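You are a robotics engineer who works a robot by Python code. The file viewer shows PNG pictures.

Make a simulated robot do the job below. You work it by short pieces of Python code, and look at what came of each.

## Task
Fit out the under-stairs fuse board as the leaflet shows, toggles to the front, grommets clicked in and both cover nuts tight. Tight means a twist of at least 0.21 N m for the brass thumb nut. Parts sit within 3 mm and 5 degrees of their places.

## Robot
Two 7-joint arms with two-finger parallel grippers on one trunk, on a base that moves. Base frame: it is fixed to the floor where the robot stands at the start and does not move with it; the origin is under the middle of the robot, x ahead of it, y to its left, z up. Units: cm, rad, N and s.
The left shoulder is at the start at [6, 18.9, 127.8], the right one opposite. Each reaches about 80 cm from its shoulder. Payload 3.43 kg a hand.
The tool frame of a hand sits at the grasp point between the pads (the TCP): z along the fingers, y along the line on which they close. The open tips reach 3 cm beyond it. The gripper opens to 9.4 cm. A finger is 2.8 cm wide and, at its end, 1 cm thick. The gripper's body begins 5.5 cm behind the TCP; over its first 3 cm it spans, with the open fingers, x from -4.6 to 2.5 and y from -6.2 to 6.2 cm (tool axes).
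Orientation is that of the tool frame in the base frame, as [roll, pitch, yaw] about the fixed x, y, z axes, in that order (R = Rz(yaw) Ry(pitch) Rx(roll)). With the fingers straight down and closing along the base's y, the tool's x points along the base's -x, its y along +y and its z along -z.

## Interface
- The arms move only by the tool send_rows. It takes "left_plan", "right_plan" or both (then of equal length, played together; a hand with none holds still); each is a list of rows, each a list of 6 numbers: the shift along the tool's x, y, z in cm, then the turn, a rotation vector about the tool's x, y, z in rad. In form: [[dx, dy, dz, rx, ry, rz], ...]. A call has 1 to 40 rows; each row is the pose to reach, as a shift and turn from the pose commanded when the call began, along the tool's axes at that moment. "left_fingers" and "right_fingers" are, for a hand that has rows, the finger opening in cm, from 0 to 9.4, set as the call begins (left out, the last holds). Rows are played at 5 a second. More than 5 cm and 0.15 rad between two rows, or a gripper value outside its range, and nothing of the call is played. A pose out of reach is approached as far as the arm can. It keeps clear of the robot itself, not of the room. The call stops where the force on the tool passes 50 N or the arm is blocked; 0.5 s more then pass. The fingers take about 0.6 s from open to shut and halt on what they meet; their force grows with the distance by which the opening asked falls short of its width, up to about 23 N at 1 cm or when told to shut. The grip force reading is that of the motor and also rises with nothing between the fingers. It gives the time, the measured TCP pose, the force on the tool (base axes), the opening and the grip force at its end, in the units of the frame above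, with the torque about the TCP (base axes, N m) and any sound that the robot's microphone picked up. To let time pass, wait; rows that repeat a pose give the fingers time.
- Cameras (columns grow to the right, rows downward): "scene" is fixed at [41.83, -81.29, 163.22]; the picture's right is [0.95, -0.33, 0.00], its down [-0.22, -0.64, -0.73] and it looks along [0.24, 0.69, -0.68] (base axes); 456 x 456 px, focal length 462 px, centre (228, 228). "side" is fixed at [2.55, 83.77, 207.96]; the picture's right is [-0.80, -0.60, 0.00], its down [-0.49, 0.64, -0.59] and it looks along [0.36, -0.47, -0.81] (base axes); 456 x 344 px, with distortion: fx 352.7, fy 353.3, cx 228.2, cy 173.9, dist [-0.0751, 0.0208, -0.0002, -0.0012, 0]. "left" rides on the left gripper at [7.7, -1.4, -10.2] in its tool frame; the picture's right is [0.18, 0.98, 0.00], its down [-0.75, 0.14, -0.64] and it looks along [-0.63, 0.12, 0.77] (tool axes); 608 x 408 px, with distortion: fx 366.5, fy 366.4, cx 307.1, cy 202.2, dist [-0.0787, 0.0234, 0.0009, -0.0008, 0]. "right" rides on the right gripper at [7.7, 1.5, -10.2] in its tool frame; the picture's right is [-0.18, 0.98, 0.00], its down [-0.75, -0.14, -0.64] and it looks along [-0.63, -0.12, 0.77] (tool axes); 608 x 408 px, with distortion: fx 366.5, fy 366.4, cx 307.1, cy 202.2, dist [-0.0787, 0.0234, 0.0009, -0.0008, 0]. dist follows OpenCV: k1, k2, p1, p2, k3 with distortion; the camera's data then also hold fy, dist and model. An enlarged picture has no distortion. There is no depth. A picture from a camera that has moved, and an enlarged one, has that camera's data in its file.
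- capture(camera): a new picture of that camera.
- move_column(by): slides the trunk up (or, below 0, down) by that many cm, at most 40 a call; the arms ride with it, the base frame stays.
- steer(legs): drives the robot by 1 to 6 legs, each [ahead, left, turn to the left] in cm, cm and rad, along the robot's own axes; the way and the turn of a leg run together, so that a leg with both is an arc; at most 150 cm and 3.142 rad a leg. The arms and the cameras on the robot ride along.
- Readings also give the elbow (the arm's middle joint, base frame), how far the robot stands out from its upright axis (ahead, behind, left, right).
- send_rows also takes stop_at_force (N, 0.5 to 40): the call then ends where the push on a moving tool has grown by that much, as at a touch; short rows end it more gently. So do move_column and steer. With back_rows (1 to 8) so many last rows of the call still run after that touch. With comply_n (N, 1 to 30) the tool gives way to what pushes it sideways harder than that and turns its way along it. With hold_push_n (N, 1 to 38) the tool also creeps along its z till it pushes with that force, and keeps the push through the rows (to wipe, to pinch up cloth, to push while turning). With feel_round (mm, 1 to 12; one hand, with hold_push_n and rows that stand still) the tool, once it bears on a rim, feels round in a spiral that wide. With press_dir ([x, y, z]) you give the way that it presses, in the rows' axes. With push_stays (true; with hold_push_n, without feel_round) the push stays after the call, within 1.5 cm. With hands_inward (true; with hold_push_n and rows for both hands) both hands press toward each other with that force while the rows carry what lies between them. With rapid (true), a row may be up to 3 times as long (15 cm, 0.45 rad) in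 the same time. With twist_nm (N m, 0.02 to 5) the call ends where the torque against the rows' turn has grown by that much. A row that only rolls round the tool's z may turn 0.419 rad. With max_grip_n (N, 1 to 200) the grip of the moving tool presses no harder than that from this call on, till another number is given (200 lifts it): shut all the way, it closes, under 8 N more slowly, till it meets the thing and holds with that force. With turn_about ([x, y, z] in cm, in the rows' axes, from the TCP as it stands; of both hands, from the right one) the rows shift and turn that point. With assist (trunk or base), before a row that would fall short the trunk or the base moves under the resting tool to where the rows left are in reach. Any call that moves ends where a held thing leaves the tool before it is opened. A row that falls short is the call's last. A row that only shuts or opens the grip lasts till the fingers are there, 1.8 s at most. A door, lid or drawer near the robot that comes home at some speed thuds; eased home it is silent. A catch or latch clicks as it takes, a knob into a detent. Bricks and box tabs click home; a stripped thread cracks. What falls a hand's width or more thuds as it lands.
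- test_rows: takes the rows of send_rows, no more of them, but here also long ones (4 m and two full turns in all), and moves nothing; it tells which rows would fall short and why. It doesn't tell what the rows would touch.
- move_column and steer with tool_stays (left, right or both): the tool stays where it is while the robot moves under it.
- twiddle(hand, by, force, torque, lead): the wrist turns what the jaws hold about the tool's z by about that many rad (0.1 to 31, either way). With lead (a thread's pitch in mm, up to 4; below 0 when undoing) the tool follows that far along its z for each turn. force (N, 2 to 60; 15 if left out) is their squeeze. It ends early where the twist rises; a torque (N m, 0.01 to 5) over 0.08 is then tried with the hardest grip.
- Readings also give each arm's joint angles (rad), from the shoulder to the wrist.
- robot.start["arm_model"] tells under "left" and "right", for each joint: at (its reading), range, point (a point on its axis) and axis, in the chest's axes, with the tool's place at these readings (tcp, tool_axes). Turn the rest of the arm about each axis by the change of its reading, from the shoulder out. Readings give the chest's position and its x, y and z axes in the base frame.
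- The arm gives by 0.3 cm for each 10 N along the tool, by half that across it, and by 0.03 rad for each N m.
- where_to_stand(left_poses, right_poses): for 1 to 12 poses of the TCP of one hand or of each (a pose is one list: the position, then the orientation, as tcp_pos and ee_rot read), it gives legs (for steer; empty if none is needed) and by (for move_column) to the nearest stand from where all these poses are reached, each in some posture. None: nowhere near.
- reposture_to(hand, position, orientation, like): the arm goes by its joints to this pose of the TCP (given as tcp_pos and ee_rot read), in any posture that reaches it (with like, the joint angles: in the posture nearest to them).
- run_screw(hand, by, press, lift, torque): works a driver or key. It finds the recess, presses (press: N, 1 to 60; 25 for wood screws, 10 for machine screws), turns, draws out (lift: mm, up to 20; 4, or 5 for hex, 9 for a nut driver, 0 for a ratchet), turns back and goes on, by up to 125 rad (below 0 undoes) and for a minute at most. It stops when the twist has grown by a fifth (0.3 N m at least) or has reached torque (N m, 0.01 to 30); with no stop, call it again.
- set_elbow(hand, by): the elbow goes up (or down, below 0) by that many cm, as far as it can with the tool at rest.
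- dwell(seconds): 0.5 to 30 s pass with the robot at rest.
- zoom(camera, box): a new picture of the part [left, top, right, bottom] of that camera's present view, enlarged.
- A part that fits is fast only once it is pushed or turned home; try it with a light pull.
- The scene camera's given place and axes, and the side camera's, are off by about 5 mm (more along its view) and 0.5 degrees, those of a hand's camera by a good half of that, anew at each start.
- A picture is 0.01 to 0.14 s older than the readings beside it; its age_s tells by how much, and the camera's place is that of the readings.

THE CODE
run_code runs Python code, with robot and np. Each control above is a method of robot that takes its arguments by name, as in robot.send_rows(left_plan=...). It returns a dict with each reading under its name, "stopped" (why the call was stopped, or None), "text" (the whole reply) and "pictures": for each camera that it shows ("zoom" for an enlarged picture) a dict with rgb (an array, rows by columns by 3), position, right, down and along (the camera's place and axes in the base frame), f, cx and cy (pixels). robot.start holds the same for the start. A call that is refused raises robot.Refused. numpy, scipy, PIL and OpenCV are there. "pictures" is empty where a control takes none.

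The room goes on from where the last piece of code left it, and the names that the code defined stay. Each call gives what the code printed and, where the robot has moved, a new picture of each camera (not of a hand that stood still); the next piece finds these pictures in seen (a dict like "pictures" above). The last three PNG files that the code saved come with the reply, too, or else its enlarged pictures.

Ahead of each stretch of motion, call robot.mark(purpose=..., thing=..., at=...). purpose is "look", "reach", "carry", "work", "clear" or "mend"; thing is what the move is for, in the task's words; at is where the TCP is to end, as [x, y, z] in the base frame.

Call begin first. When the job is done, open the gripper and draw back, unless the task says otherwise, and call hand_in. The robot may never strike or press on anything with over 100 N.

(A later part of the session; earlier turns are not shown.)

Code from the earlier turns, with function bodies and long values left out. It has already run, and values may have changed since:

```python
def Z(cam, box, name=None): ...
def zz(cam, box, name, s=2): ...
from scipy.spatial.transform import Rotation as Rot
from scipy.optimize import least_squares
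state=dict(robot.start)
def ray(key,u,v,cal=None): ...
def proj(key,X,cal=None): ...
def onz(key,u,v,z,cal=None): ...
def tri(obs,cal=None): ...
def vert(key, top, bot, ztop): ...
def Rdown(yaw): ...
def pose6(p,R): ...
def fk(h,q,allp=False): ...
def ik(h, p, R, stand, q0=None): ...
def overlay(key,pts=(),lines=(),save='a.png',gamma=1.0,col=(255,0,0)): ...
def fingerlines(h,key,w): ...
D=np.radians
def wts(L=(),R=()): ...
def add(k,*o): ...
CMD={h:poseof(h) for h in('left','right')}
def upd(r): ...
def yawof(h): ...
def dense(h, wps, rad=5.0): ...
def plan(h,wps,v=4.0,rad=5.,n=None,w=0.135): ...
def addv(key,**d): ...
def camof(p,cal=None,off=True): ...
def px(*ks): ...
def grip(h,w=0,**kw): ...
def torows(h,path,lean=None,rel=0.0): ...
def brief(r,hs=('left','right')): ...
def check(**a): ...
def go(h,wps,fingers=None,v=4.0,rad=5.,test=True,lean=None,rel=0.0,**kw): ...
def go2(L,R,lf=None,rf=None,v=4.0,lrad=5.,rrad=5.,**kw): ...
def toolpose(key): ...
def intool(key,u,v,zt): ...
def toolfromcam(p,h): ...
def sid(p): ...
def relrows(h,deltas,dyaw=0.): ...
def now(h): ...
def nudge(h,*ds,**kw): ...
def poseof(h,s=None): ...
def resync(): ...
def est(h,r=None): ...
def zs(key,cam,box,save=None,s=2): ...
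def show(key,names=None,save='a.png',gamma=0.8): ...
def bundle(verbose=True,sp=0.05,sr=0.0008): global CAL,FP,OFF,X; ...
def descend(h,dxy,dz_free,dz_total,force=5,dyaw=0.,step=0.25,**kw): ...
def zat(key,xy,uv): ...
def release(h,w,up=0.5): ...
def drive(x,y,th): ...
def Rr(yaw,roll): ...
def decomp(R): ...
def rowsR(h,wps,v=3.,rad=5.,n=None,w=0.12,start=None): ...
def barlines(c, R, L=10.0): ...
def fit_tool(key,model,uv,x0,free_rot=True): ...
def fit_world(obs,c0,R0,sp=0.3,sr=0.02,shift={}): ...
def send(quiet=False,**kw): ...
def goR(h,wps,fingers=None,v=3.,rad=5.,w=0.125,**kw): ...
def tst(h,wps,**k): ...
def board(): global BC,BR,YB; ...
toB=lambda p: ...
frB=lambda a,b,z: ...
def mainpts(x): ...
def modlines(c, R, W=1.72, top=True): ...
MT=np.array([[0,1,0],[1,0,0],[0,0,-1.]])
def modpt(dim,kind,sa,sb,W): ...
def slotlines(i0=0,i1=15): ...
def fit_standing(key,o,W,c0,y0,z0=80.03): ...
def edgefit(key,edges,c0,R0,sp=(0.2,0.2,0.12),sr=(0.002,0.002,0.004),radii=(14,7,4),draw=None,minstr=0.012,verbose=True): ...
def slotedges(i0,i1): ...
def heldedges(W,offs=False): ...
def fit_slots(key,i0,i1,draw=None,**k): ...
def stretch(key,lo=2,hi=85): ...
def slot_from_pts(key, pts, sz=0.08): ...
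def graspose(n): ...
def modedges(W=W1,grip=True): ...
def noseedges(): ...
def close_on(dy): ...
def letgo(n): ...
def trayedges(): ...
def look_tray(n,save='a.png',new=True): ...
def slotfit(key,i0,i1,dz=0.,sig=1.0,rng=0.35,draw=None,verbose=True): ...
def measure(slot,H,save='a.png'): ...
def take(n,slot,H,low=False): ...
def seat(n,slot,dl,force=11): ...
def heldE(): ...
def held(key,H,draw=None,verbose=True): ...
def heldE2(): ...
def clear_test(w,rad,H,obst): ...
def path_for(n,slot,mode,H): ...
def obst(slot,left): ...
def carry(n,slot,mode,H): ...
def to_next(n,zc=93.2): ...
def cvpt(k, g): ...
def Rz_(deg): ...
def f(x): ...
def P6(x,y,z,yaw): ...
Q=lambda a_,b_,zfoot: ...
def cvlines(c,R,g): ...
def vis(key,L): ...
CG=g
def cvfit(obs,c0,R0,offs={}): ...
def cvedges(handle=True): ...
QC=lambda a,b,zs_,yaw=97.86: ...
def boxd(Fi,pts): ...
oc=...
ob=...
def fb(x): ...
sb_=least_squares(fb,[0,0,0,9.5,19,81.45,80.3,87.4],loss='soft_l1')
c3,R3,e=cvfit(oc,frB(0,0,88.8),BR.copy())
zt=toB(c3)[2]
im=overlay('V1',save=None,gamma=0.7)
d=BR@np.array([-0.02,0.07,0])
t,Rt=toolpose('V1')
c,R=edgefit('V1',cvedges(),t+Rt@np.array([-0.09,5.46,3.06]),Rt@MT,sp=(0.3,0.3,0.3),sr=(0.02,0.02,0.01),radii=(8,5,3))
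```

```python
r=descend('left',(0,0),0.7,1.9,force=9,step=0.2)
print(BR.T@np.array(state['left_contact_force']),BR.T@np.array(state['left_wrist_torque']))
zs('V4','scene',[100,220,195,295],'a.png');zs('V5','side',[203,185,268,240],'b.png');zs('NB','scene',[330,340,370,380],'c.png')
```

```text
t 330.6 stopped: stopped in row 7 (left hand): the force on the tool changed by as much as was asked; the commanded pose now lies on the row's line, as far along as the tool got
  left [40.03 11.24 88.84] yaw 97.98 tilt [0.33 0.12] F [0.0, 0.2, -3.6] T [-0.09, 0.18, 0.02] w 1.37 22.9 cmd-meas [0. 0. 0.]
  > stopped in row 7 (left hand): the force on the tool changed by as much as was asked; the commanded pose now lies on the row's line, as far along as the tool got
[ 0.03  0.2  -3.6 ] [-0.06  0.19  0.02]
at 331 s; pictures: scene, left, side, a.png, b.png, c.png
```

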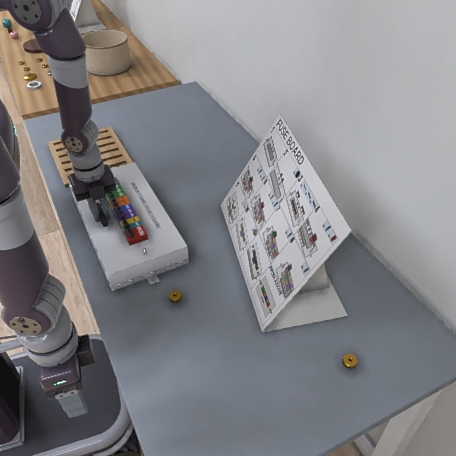

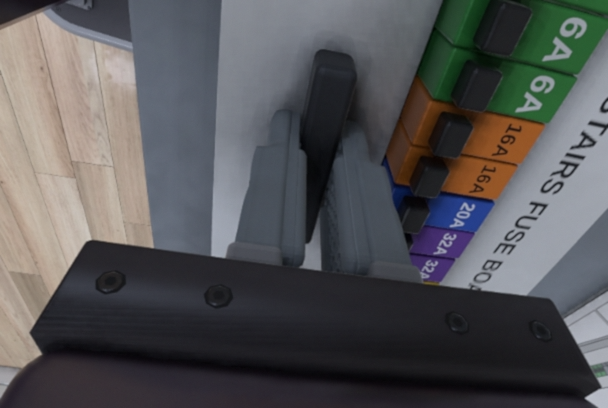

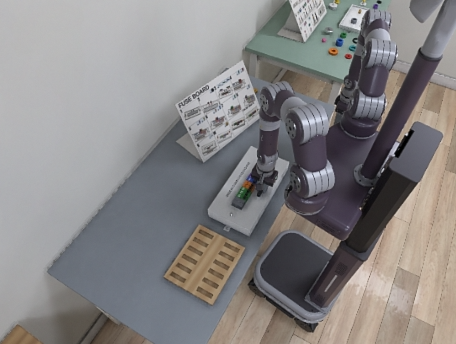

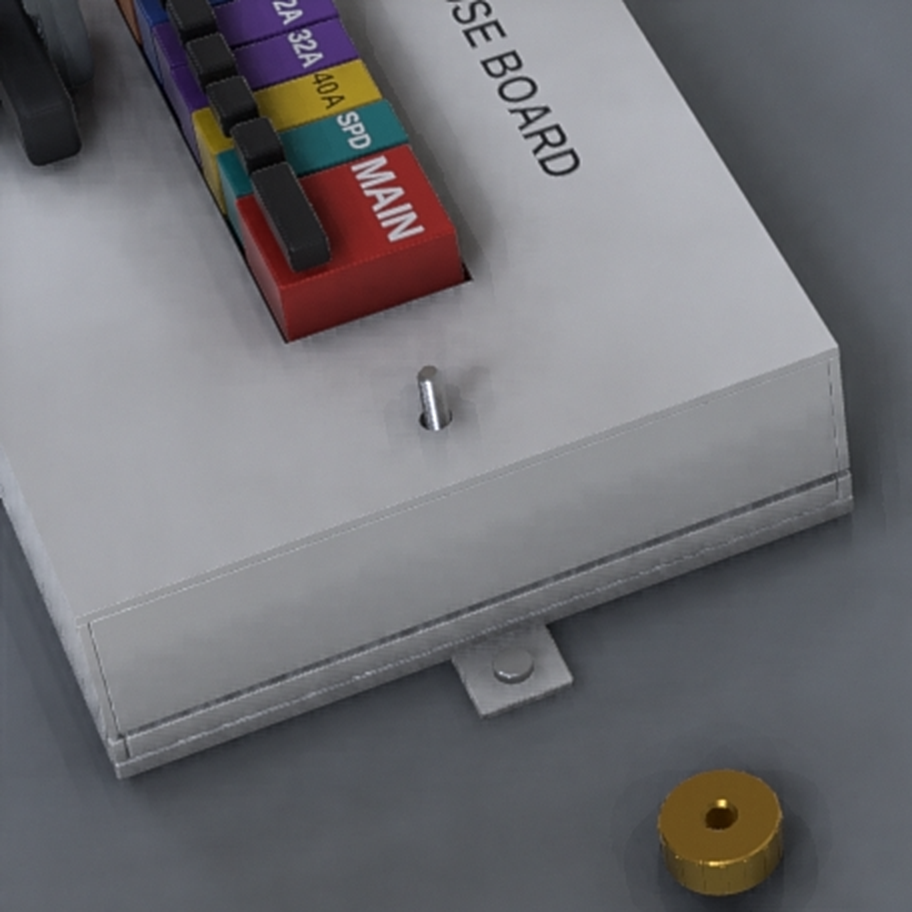

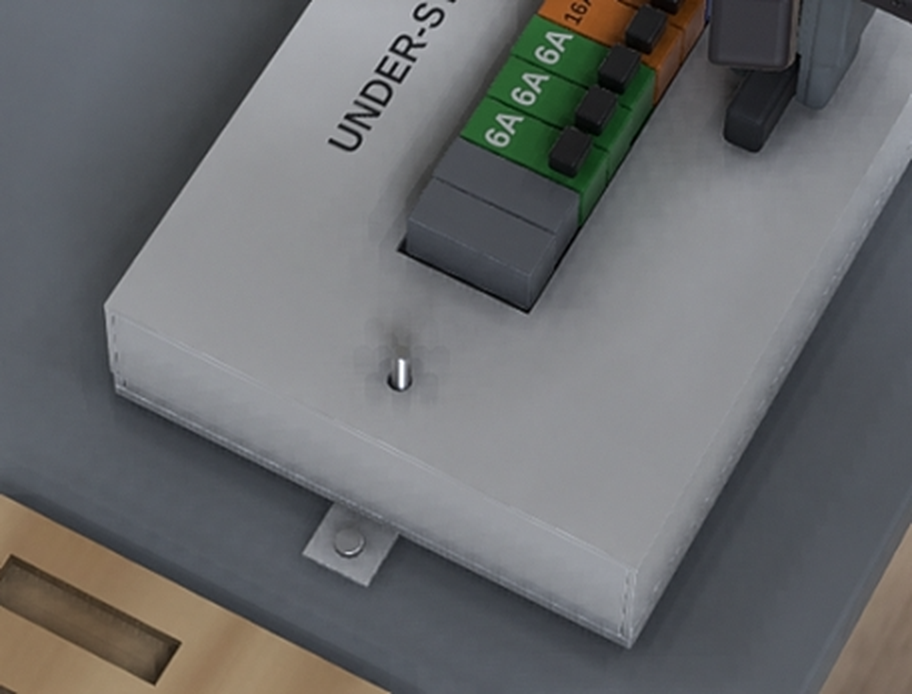

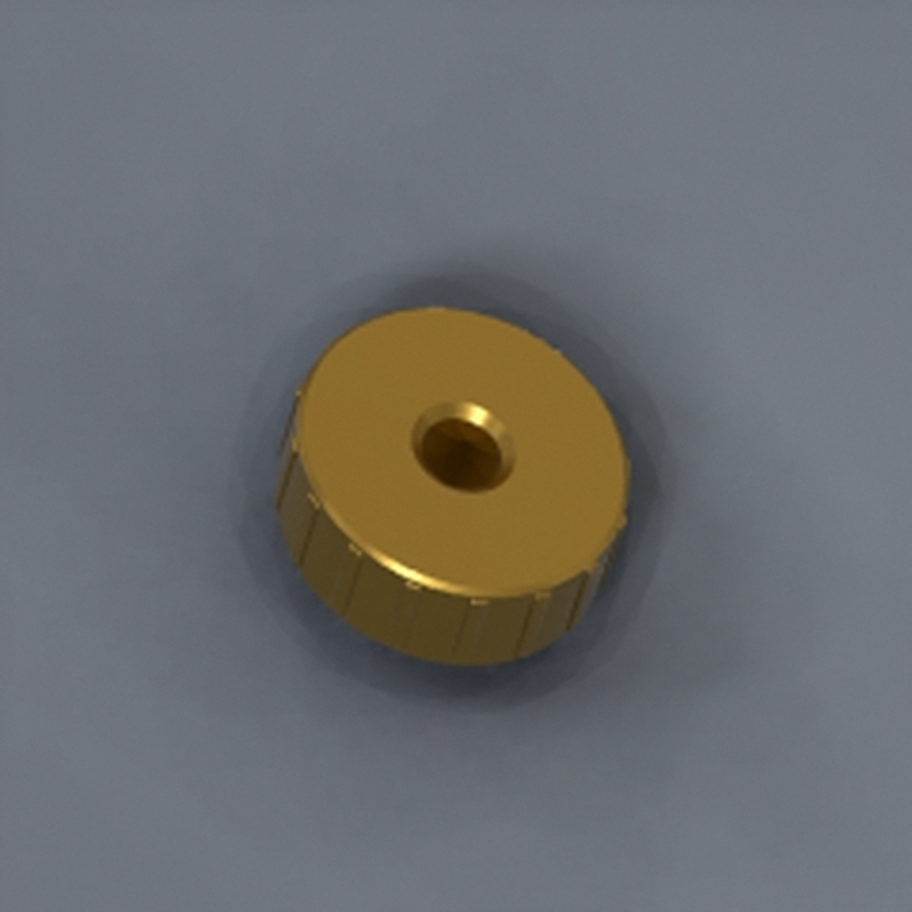

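```python
t=CMD['left'][0]
robot.mark(purpose='clear',thing='cover',at=[float(t[0]),float(t[1]),94.5])
r=nudge('left',(0,0,0),(0,0,0),(0,0,0.4),(0,0,1.6),(0,0,3.3),(0,0,4.8),(0,0,5.6),left_fingers=2.9)
zs('V4','scene',[65,150,205,300],'a.png')
print(robot.where_to_stand(left_poses=[P6(51.7,-15.35,83.5,135),P6(43.15,28.55,92,135),P6(43.15,28.55,89,135)],right_poses=[P6(80.16,-42.22,83.5,180),P6(80.16,-42.22,90,180),P6(47.75,-4.73,89,180)])['text'][:200])
print(state["left joints allow a turn about the tool's z of"],state["right joints allow a turn about the tool's z of"],state['left_joint angles'],state['right_joint angles'],robot.start['arm_model']['left']['range'],robot.start['arm_model']['right']['range'])
```

```text
t 332.6 stopped: None
  left [39.96 11.17 94.31] yaw 97.96 tilt [0.34 0.07] F [0.1, 0.3, -0.3] T [0.0, 0.0, -0.01] w 2.88 0.0 cmd-meas [0.05 0.05 0.08]
legs: [[7.5, -15.0, 0.0], [0.0, 0.0, 0.524]]
by: -20.0
[4.887, -6.283] [6.283, -4.712] [-0.517, 0.351, 1.026, 1.789, 0.091, -0.03, -0.995] [1.086, 0.469, 0.824, 1.854, -0.756, -0.003, -0.326] [[-2.25147, 2.25147], [-0.31416, 2.70526], [-0.45379, 1.65806], [0.03491, 2.56563], [-2.86234, 2.86234], [-2.00713, 0.95993], [-3.00197, 3.00197]] [[-2.25147, 2.25147], [-0.31416, 2.70526], [-0.45379, 1.65806], [0.03491, 2.56563], [-2.86234, 2.86234], [-2.00713, 0.95993], [-3.00197, 3.00197]]
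at 333 s; pictures: scene, left, side, a.png
```

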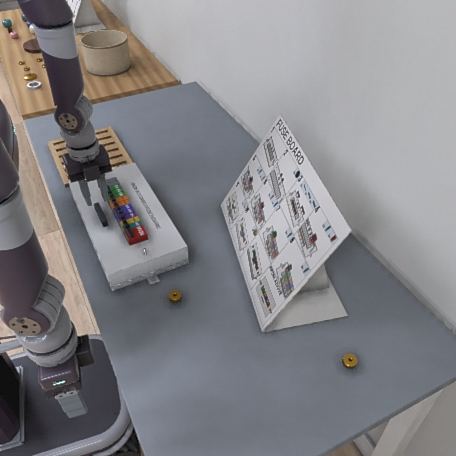

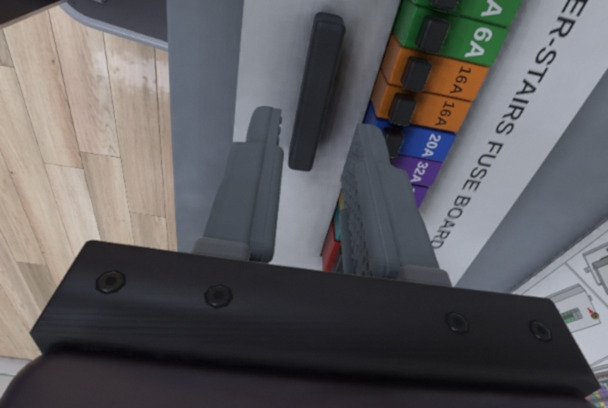

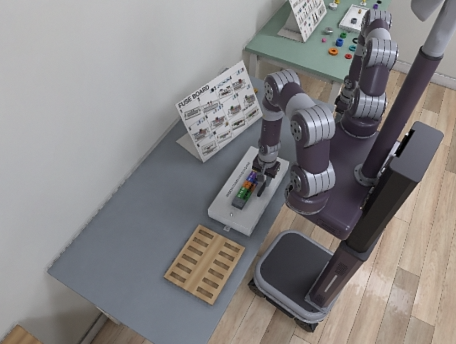

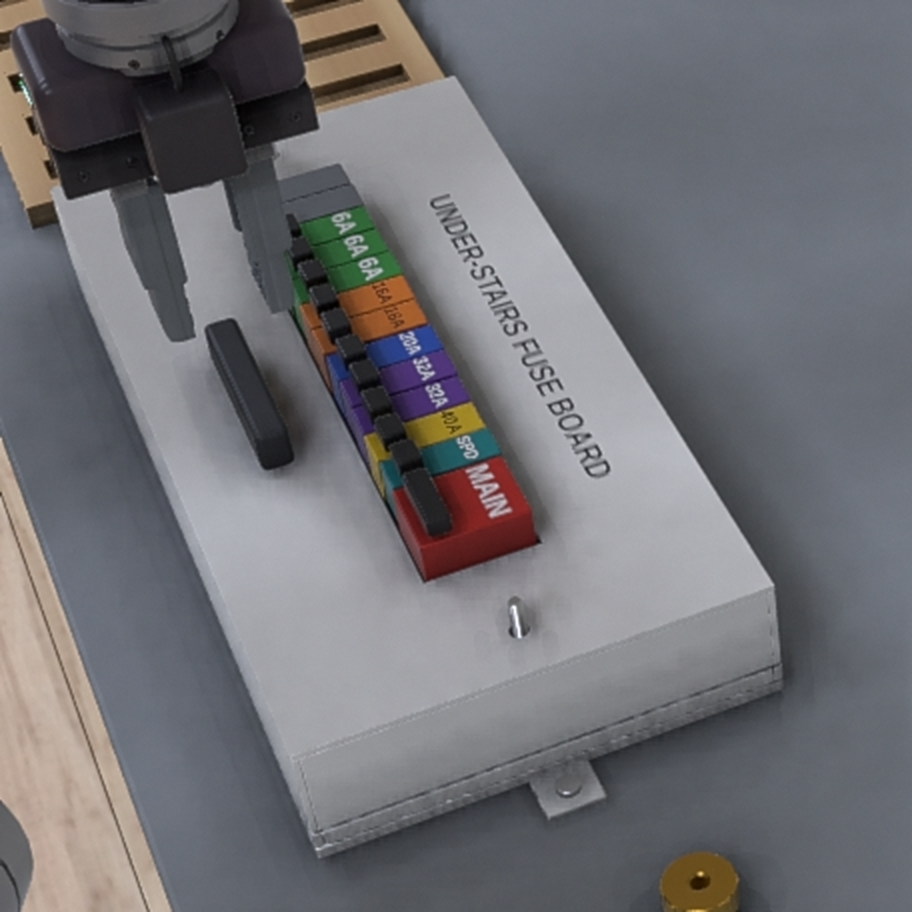

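```python
robot.mark(purpose='reach',thing='brass thumb nuts',at=[51.7,-15.35,83.5])
r=drive(18.9,-13.0,8.0)
for h in('left','right'): CMD[h]=(CMD[h][0],Rdown(D(yawof(h))))
print(X['nA'],X['nB'],onz('NB',463,446,81.8),onz('V4',700,881,81.8))
for y in(100,140,180):
    print(y,end=' ');tst('left',[(51.7,-15.35,90,y),(51.7,-15.35,83.5,y)])
for y in(150,180,210):
    print(y,end=' ');tst('right',[(80.16,-42.22,90,y),(80.16,-42.22,83.5,y)])
print(state["left joints allow a turn about the tool's z of"],state["right joints allow a turn about the tool's z of"],state['left_joint angles'],state['right_joint angles'])
```

```text
leg [  5.19 -17.93] 0.14972700674486827
t 334.6 stopped: None
  left [45.05 -2.45 94.34] yaw 106.55 tilt [0.11 0.2 ] F [-0.6, 0.1, 0.4] T [0.0, -0.03, 0.01] w 2.88 0.1 cmd-meas [0. 0. 0.]
  right [ 43.18 -52.38  94.81] yaw 187.80 tilt [0.02 0.41] F [0.3, -0.2, -0.1] T [0.02, -0.03, -0.01] w 5.78 0.0 cmd-meas [0. 0. 0.]
[18.97, -12.89, 127.43] [0.9902, 0.1394, -0.0012]
[ 51.7  -15.34  81.79] [ 80.14 -42.22  81.78] [ 80.12 -42.24  81.8 ] [ 51.73 -15.38  81.8 ]
100 10 every row is in reach
140 10 every row is in reach
180 16 every row is in reach
150 18 every row is in reach
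180 18 every row is in reach
210 18 every row is in reach
[4.887, -6.283] [6.283, -4.712] [-0.52, 0.342, 1.038, 1.782, 0.106, -0.024, -1.009] [1.086, 0.473, 0.82, 1.855, -0.756, -0.003, -0.326]
at 335 s; pictures: scene, right, left, side
```

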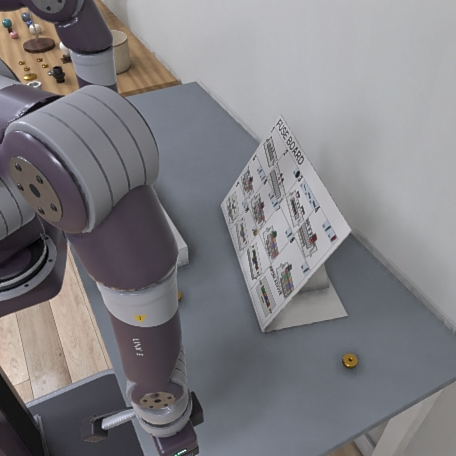

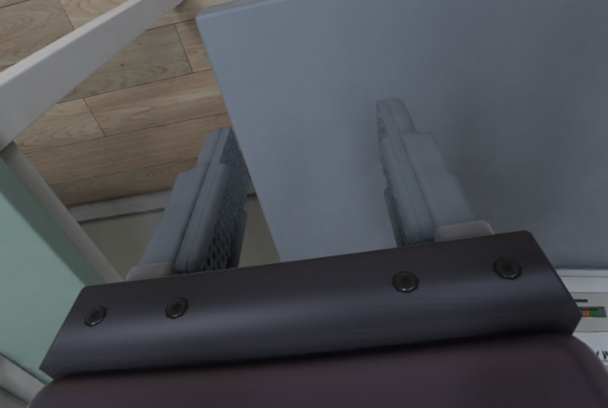

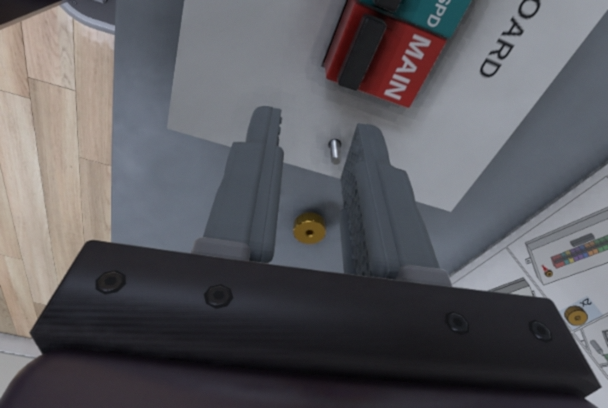

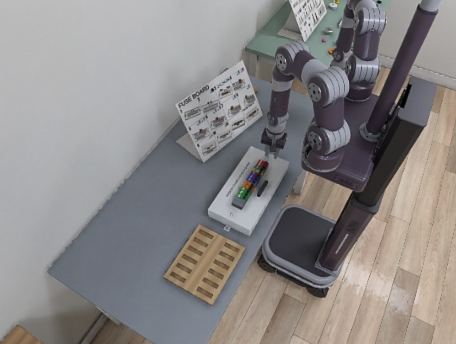

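```python
nA=np.array([51.71,-15.36]);nB=np.array([80.14,-42.23])
Lw=[(50.6,-13.2,93,140,0),(nA[0],nA[1],89,150,0),(nA[0],nA[1],83.5,150,0)];Rw=[(nB[0]-0.3,nB[1]-0.3,90.5,185,0),(nB[0],nB[1],83.5,185,0)]
rr,_=rowsR('right',Rw,v=3.2,rad=[3]);n=len(rr);rl,pl_=rowsR('left',Lw,v=3.2,rad=[2,2],n=n)
print(n,[np.round(toB(p[:3]),1).tolist() for p in pl_[::2]])
check(left_plan=rl,right_plan=rr)
robot.mark(purpose='reach',thing='brass thumb nuts',at=[float(nA[0]),float(nA[1]),83.5])
r=send(left_plan=rl,right_plan=rr,left_fingers=4.8,right_fingers=4.8)
zs('NL','left',[240,60,400,200],'a.png');zs('NR','right',[215,60,375,200],'b.png')
```

```text
17 [[-2.3, -14.4, 94.3], [-1.7, -16.2, 94.1], [-0.8, -18.9, 93.8], [0.2, -21.6, 93.5], [1.1, -24.3, 93.1], [1.9, -26.5, 91.4], [2.4, -27.8, 88.1], [2.4, -27.9, 84.7], [2.4, -27.9, 83.5]]
t 340.5 stopped: None
  left [ 51.78 -15.13  83.53] yaw 149.64 tilt [0.13 0.32] F [0.7, -0.3, 0.4] T [-0.02, -0.02, 0.01] w 4.79 0.0 cmd-meas [-0.05 -0.15 -0.02]
  right [ 80.03 -42.01  83.46] yaw 185.09 tilt [-0.15  0.22] F [0.1, 0.0, -0.9] T [0.01, -0.04, 0.0] w 4.77 0.0 cmd-meas [ 0.07 -0.15  0.03]
at 340 s; pictures: scene, right, left, side, a.png, b.png
```

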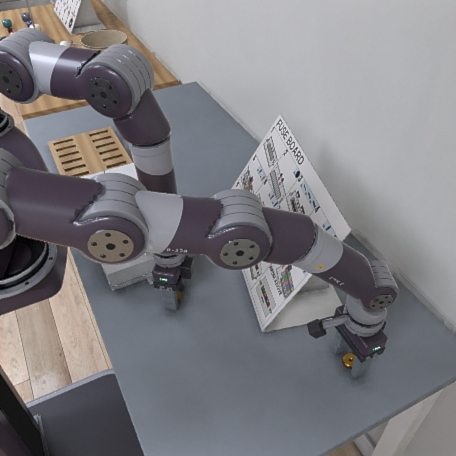

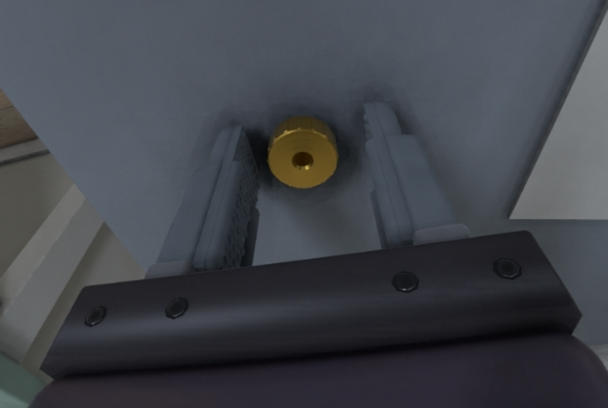

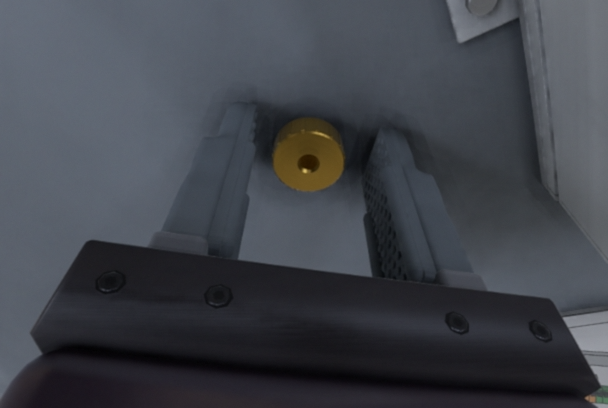

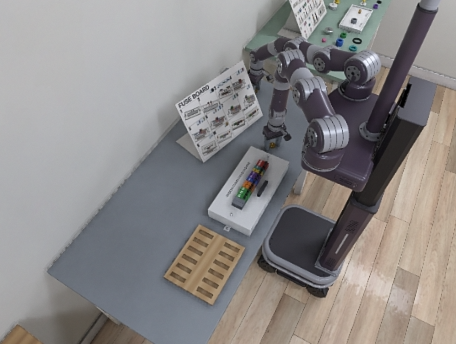

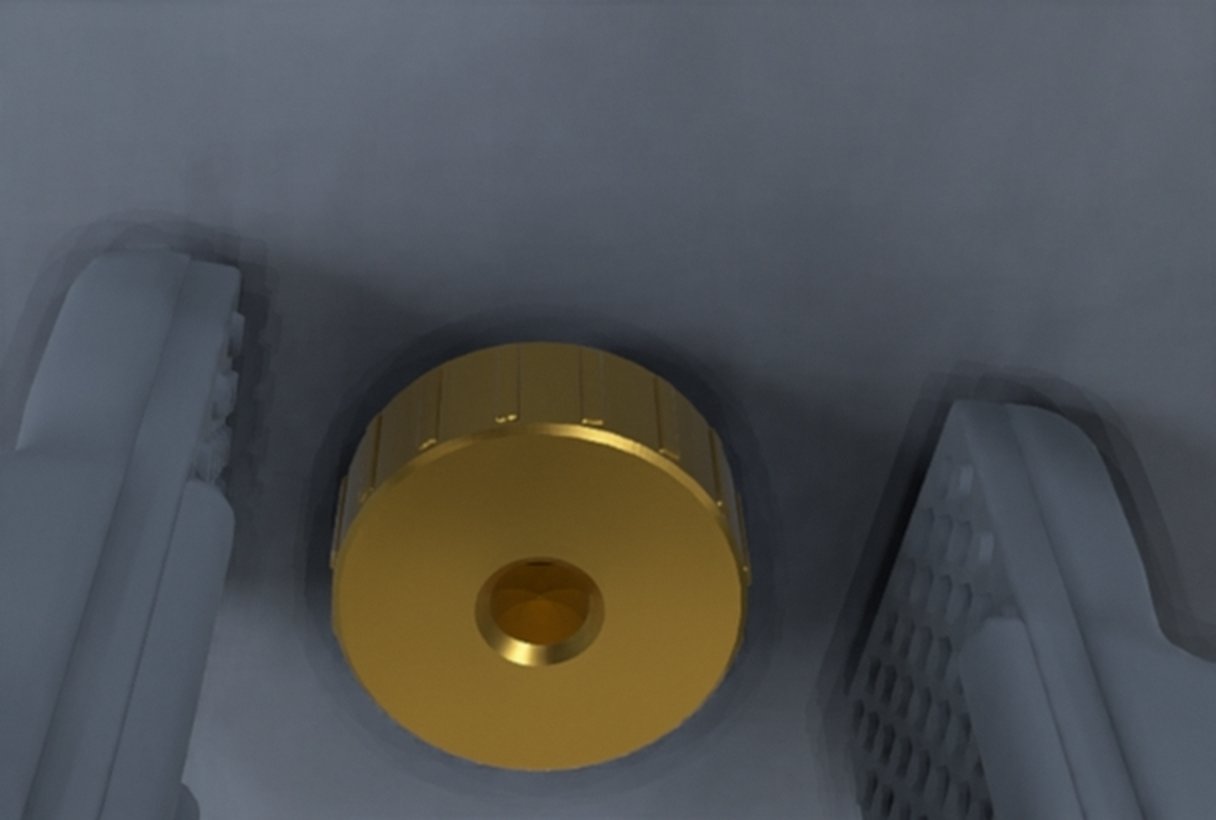

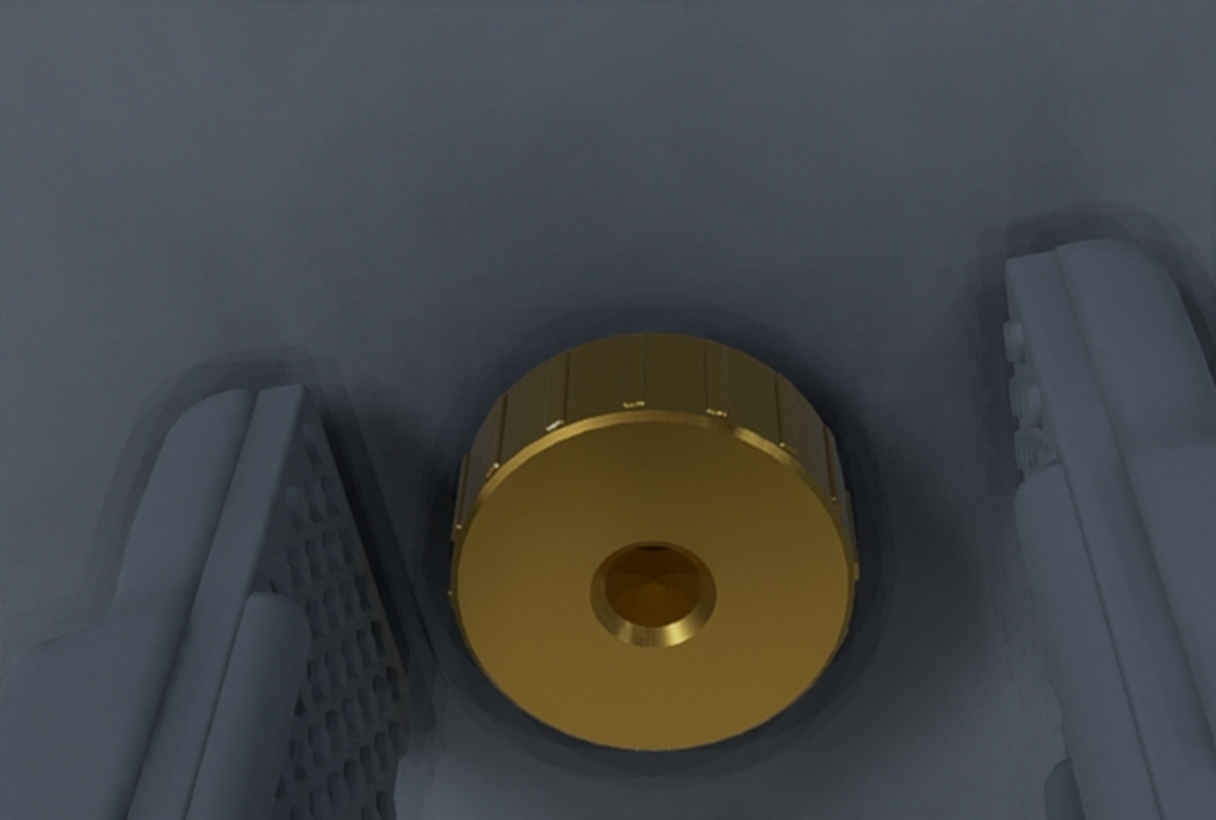

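```python
for k,c_,e1,e2,bt,tp in(('NL',(540,611),(334,605),(745,610),(548,341),(545,421)),('NR',(653,593),(454,590),(853,592),(655,332),(655,409))):
    for zt in(1.6,1.71,1.82):
        p=intool(k,*c_,zt);print(k,zt,p,'dia',round(np.linalg.norm(intool(k,*e1,zt)-intool(k,*e2,zt)),3),'near top r',round(np.linalg.norm(intool(k,*tp,zt)[:2]-p[:2]),3),[round(np.linalg.norm(intool(k,*bt,zt+h_)[:2]-p[:2]),2) for h_ in(1.0,1.2,1.4,1.7)])
    t,Rt=toolpose(k);print(t,onz(k,*c_,81.79))
```

```text
NL 1.6 [ 0.01 -0.19  1.6 ] dia 2.732 near top r 1.42 [np.float64(1.46), np.float64(1.35), np.float64(1.25), np.float64(1.1)]
NL 1.71 [-0.06 -0.18  1.71] dia 2.758 near top r 1.433 [np.float64(1.47), np.float64(1.37), np.float64(1.27), np.float64(1.12)]
NL 1.82 [-0.13 -0.16  1.82] dia 2.783 near top r 1.446 [np.float64(1.49), np.float64(1.39), np.float64(1.29), np.float64(1.14)]
[ 51.83 -15.16  83.53] [ 51.82 -15.34  81.79]
NR 1.6 [ 0.07 -0.21  1.6 ] dia 2.727 near top r 1.406 [np.float64(1.44), np.float64(1.34), np.float64(1.24), np.float64(1.09)]
NR 1.71 [ 0.   -0.23  1.71] dia 2.752 near top r 1.419 [np.float64(1.46), np.float64(1.36), np.float64(1.26), np.float64(1.11)]
NR 1.82 [-0.07 -0.24  1.82] dia 2.777 near top r 1.431 [np.float64(1.48), np.float64(1.38), np.float64(1.28), np.float64(1.13)]
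[ 80.04 -42.04  83.46] [ 80.03 -42.26  81.79]
at 340 s; pictures: none, as the robot has not moved
```

```python
robot.mark(purpose='reach',thing='brass thumb nut',at=[float(nA[0]),float(nA[1]),83.5])
r=send(left_plan=[[-0.07,-0.19,0,0,0,0]]*3,left_fingers=0)
if state['left_finger_force']<15 or state['left_width']>3: r=grip('left')
assert 2.5<state['left_width']<2.95
zs('NL2','left',[240,60,400,200],'b.png')
t=CMD['left'][0];SP=frB(-0.01,16.79,0)
w=[(t[0],t[1],91.0,160),tuple(frB(4,-17,92.6))+(185,),tuple(frB(4,8,93.2))+(265,),(SP[0],SP[1],94.0,290)]
rows,path=tst('left',w,v=2.2,rad=[2.5,4,4]);print([np.round(toB(p[:3]),1).tolist() for p in path[:12]])
robot.mark(purpose='carry',thing='brass thumb nut',at=[float(SP[0]),float(SP[1]),90.8])
r=goR('left',w,v=2.2,rad=[2.5,4,4])
zs('NL3','left',[240,60,400,200],'a.png');print(state["left joints allow a turn about the tool's z of"],state['left_joint angles'])
```

```text
t 341.2 stopped: None
  left [ 51.76 -15.21  83.56] yaw 149.96 tilt [-0.01  0.33] F [-0.4, -0.1, 0.4] T [-0.02, 0.0, -0.01] w 2.55 23.3 cmd-meas [-0.06 -0.27 -0.05]
  > left_mean force: [0.12, -0.08, 0.62]
  > right_mean force: [-0.14, -0.21, 0.08]
28 every row is in reach
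[[2.4, -28.0, 83.9], [2.4, -28.0, 84.9], [2.4, -28.0, 86.7], [2.4, -28.0, 88.8], [2.5, -27.2, 90.7], [2.8, -25.2, 91.4], [3.1, -23.1, 91.7], [3.4, -21.1, 92.0], [3.7, -19.0, 92.3], [3.9, -16.9, 92.5], [4.0, -14.8, 92.6], [4.0, -12.7, 92.7]]
t 347.7 stopped: None
  left [43.13 28.68 93.86] yaw 290.21 tilt [ 0.04 -0.01] F [0.3, 0.6, -0.8] T [0.01, -0.02, 0.0] w 2.55 22.8 cmd-meas [ 0.   -0.08  0.09]
[6.283, -4.712] [0.67, 0.906, 0.197, 2.103, -0.045, -0.068, 1.159]
at 348 s; pictures: scene, left, side, b.png, a.png
```

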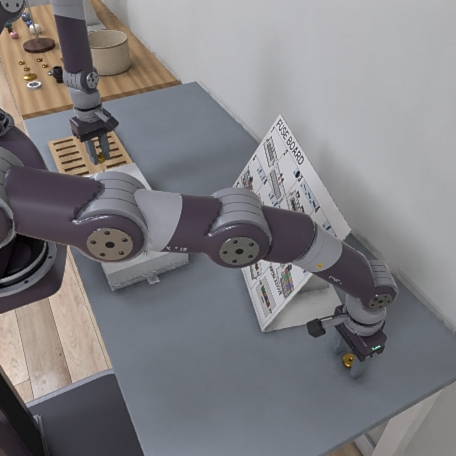

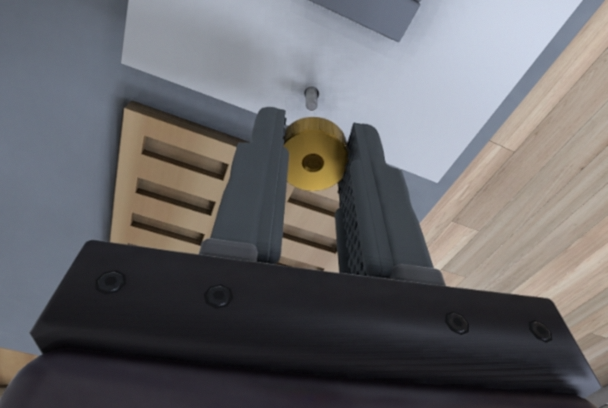

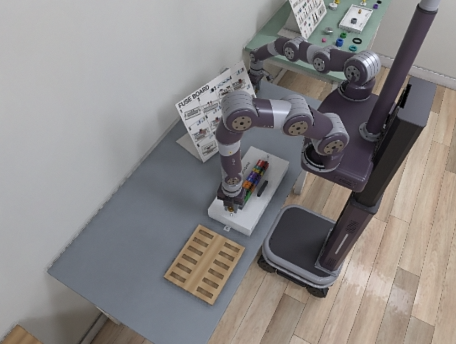

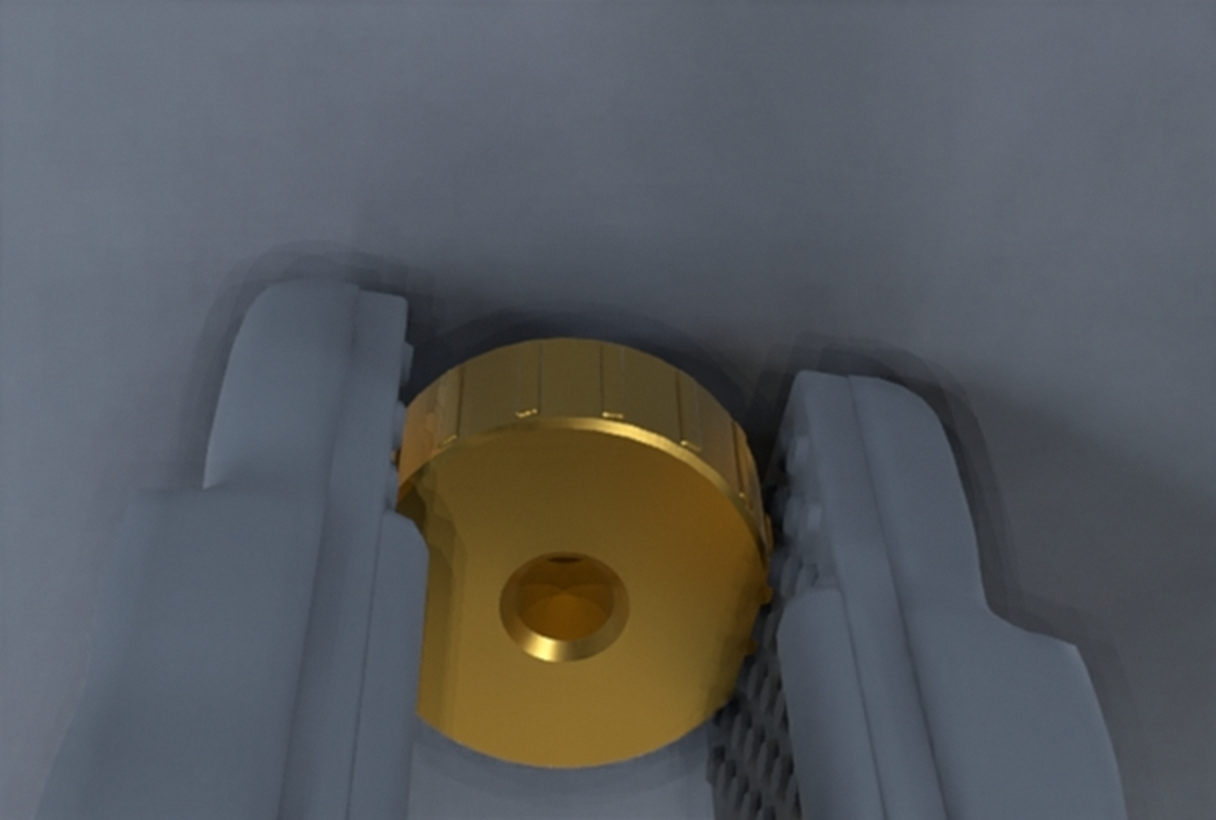

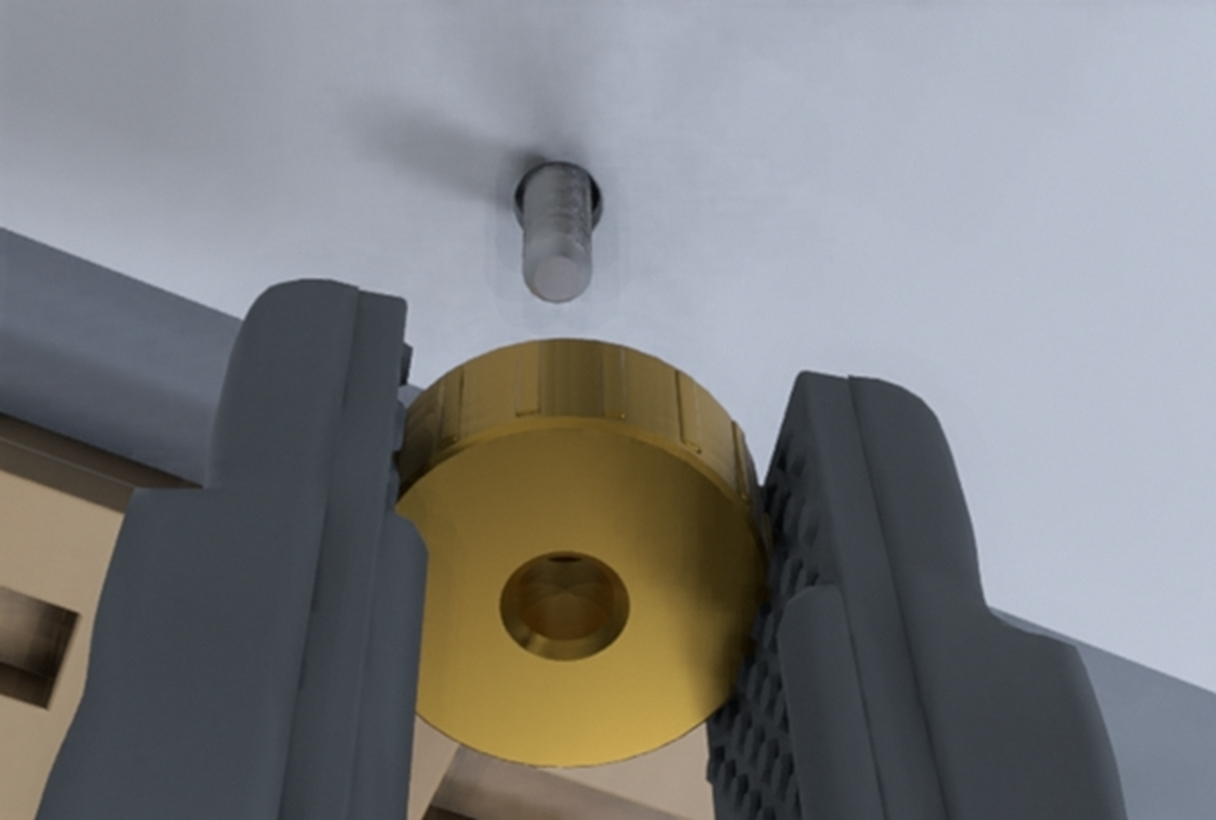

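```python
t,Rt=toolpose('NL3');print(t,CMD['left'][0],np.degrees(Rot.from_matrix(Rt@Rdown(D(290)).T).as_rotvec()))
for zt in(1.71,1.8): print('nut',intool('NL3',565,606,zt))
for dz in(-0.1,0,0.1):
    tip=onz('NL3',556,277,87.42+dz);ho=onz('NL3',559,199,85.68+dz);print(dz,'tip',toB(tip),Rt.T@(tip-t),'hole',toB(ho),'dia',np.linalg.norm(onz('NL3',515,199,85.68+dz)-onz('NL3',603,199,85.68+dz)))
print('nut axis B',toB(t+Rt@(intool('NL3',565,606,1.76)+[0,0,1.7])))
```

```text
[43.07 28.66 93.91] [43.13 28.6  93.95] [ 0.03 -0.03  0.2 ]
nut [ 0.01 -0.02  1.71]
nut [-0.05 -0.01  1.8 ]
-0.1 tip [ 0.04 16.87 87.32] [ 0.05 -0.08  6.59] hole [-0.01 16.91 85.58] dia 0.8019908293428986
0 tip [ 0.06 16.82 87.42] [ 0.1  -0.09  6.49] hole [ 0.01 16.87 85.68] dia 0.7976322582882854
0.1 tip [ 0.08 16.78 87.52] [ 0.15 -0.1   6.39] hole [ 0.02 16.83 85.78] dia 0.7932736872336783
nut axis B [-0.04 16.92 90.45]
at 348 s; pictures: none, as the robot has not moved
```

```python
d=CMD['left'][1]@np.array([0.08,-0.06,0])
r=descend('left',d[:2],2.5,3.9,force=3,step=0.15)
print(CMD['left'][1].T@np.array(state['left_contact_force']),r['text'][:600])
zs('NL4','left',[240,60,400,200],'a.png');zs('V5','side',[215,195,250,225],'b.png')
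```

```text
t 350.3 stopped: stopped in row 10 (left hand): the force on the tool changed by as much as was asked; the commanded pose now lies on the row's line, as far along as the tool got
  left [43.06 28.71 90.94] yaw 290.17 tilt [ 0.08 -0.05] F [-0.2, 0.0, -1.0] T [-0.02, 0.0, -0.02] w 2.55 23.0 cmd-meas [0. 0. 0.]
  > stopped in row 10 (left hand): the force on the tool changed by as much as was asked; the commanded pose now lies on the row's line, as far along as the tool got
[-0.07  0.19  1.  ] time: 350.3
left_tcp_pos: [43.02, 28.79, 90.77]
left_ee_rot: [-3.141, -0.001, -1.218]
left_contact_force: [-0.2, 0.0, -1.0]
left_wrist_torque: [-0.02, 0.0, -0.02]
left_width: 2.55
left_finger_force: 23.0
left_joint angles: [0.67, 0.991, 0.22, 2.035, -0.033, -0.108, 1.147]
left_elbow: [42.41, 28.25, 138.62]
right_tcp_pos: [80.01, -41.82, 83.54]
right_ee_rot: [3.138, -0.001, -3.053]
right_contact_force: [0.0, 0.4, 0.2]
right_wrist_torque: [-0.02, -0.01, -0.01]
right_width: 4.77
right_finger_force: 0.0
right_joint angles: [0.356, 1.883, -0.307, 0.705, 0.005, 0.857, -0.307]
right_elbow: [57.47, -3
at 350 s; pictures: scene, left, side, a.png, b.png
```

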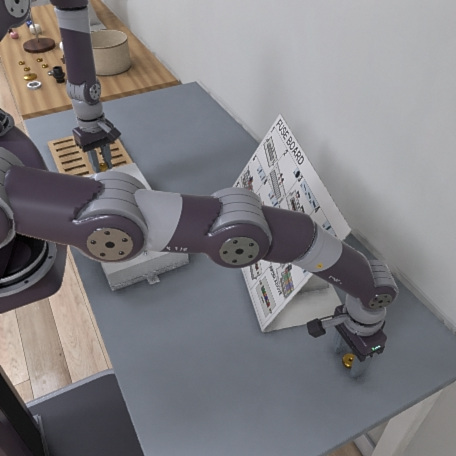

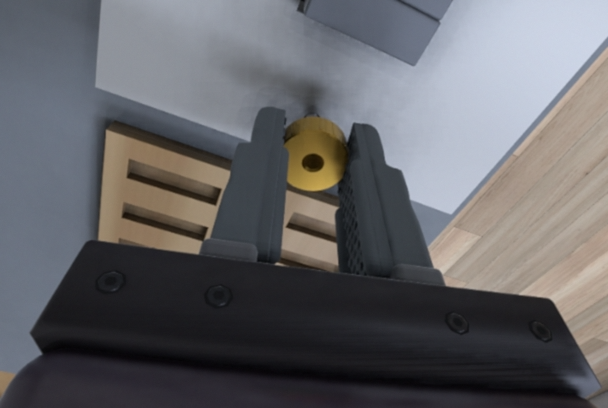

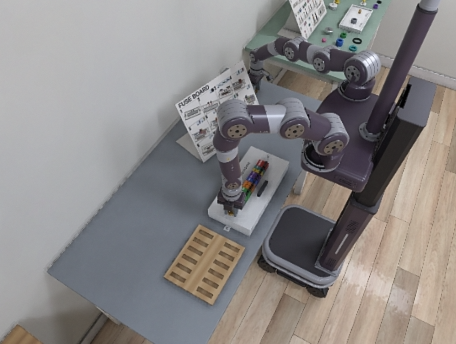

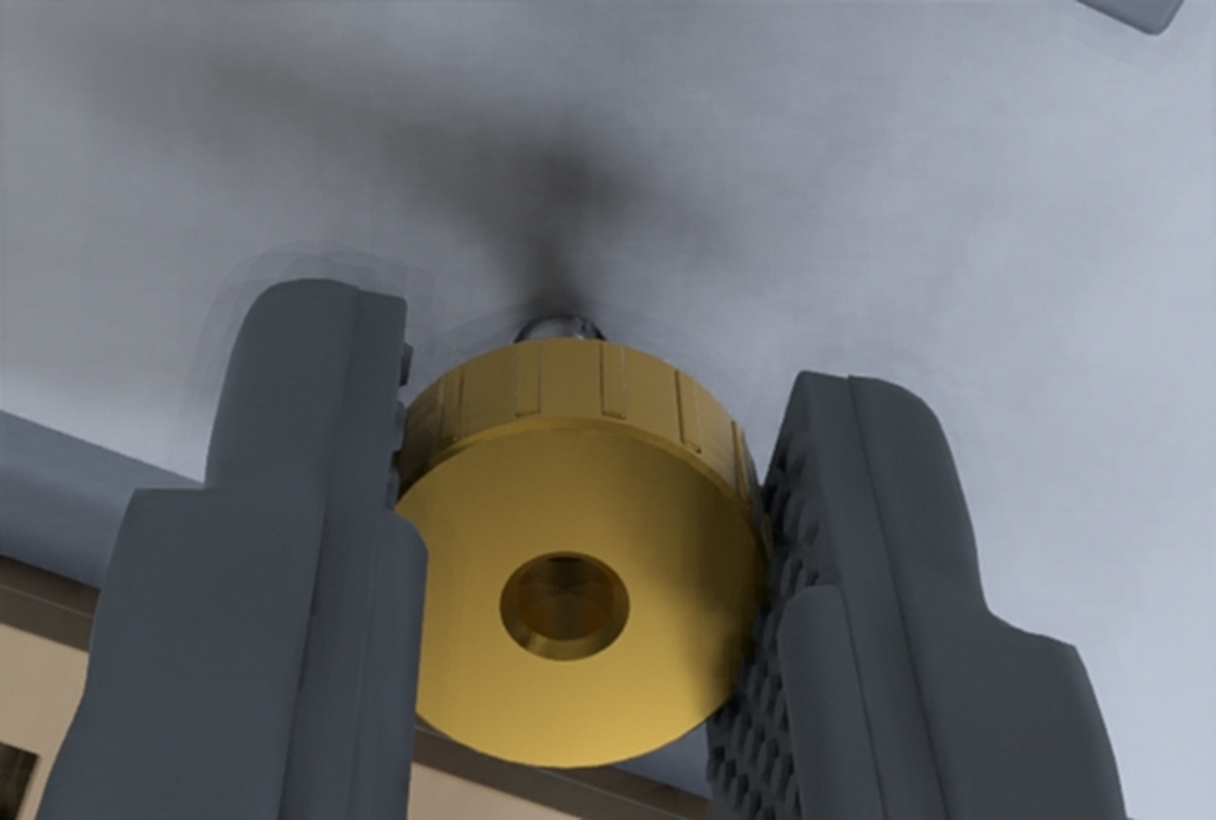

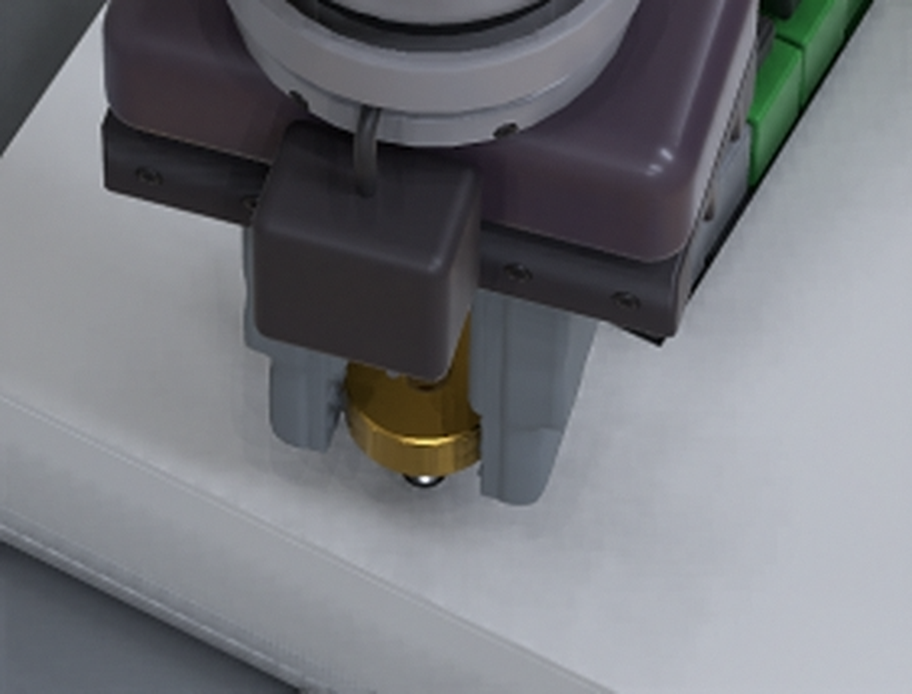

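```python
t,Rt=toolpose('NL4');print('axis at cover',proj('NL4',t+Rt@np.array([-0.02,-0.015,t[2]-85.68])),'near rim',proj('NL4',t+Rt@np.array([0.38,-0.09,t[2]-85.68])),t)
robot.mark(purpose='work',thing='brass thumb nut',at=[float(SP[0]),float(SP[1]),89.2])
ang=np.r_[0,0,0.08,np.arange(0.28,3.9,0.26),3.95,4.0,4.0]
rows=[[0,0,0,0,0,float(a)] for a in ang];check(left_plan=rows)
r=send(left_plan=rows,hold_push_n=4,twist_nm=0.15);print(r['text'][:250]);print([l for l in r['text'].split('\n') if 'heard' in l or 'sound' in l],state['left_joint angles'])
zs('NL4','left',[240,60,400,200],'a.png');zs('V5','side',[215,195,250,225],'b.png')
```

```text
axis at cover [562.5  350.61] near rim [563.28 303.84] [43.11 28.64 91.11]
t 354.5 stopped: None
  left [43.19 28.64 89.71] yaw 60.69 tilt [0.26 0.07] F [3.0, -1.8, 5.0] T [-0.13, 0.02, 0.03] w 2.55 22.8 cmd-meas [0. 0. 0.]
time: 354.5
left_tcp_pos: [43.16, 28.55, 89.64]
left_ee_rot: [3.139, -0.003, 1.059]
left_contact_force: [3.0, -1.8, 5.0]
left_wrist_torque: [-0.13, 0.02, 0.03]
left_width: 2.55
left_finger_force: 22.8
left_joint angles: [0.668, 0.75, 0.728, 1.679, -0
[] [0.668, 0.75, 0.728, 1.679, -0.223, -0.021, -2.667]
at 354 s; pictures: scene, left, side, a.png, b.png
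```

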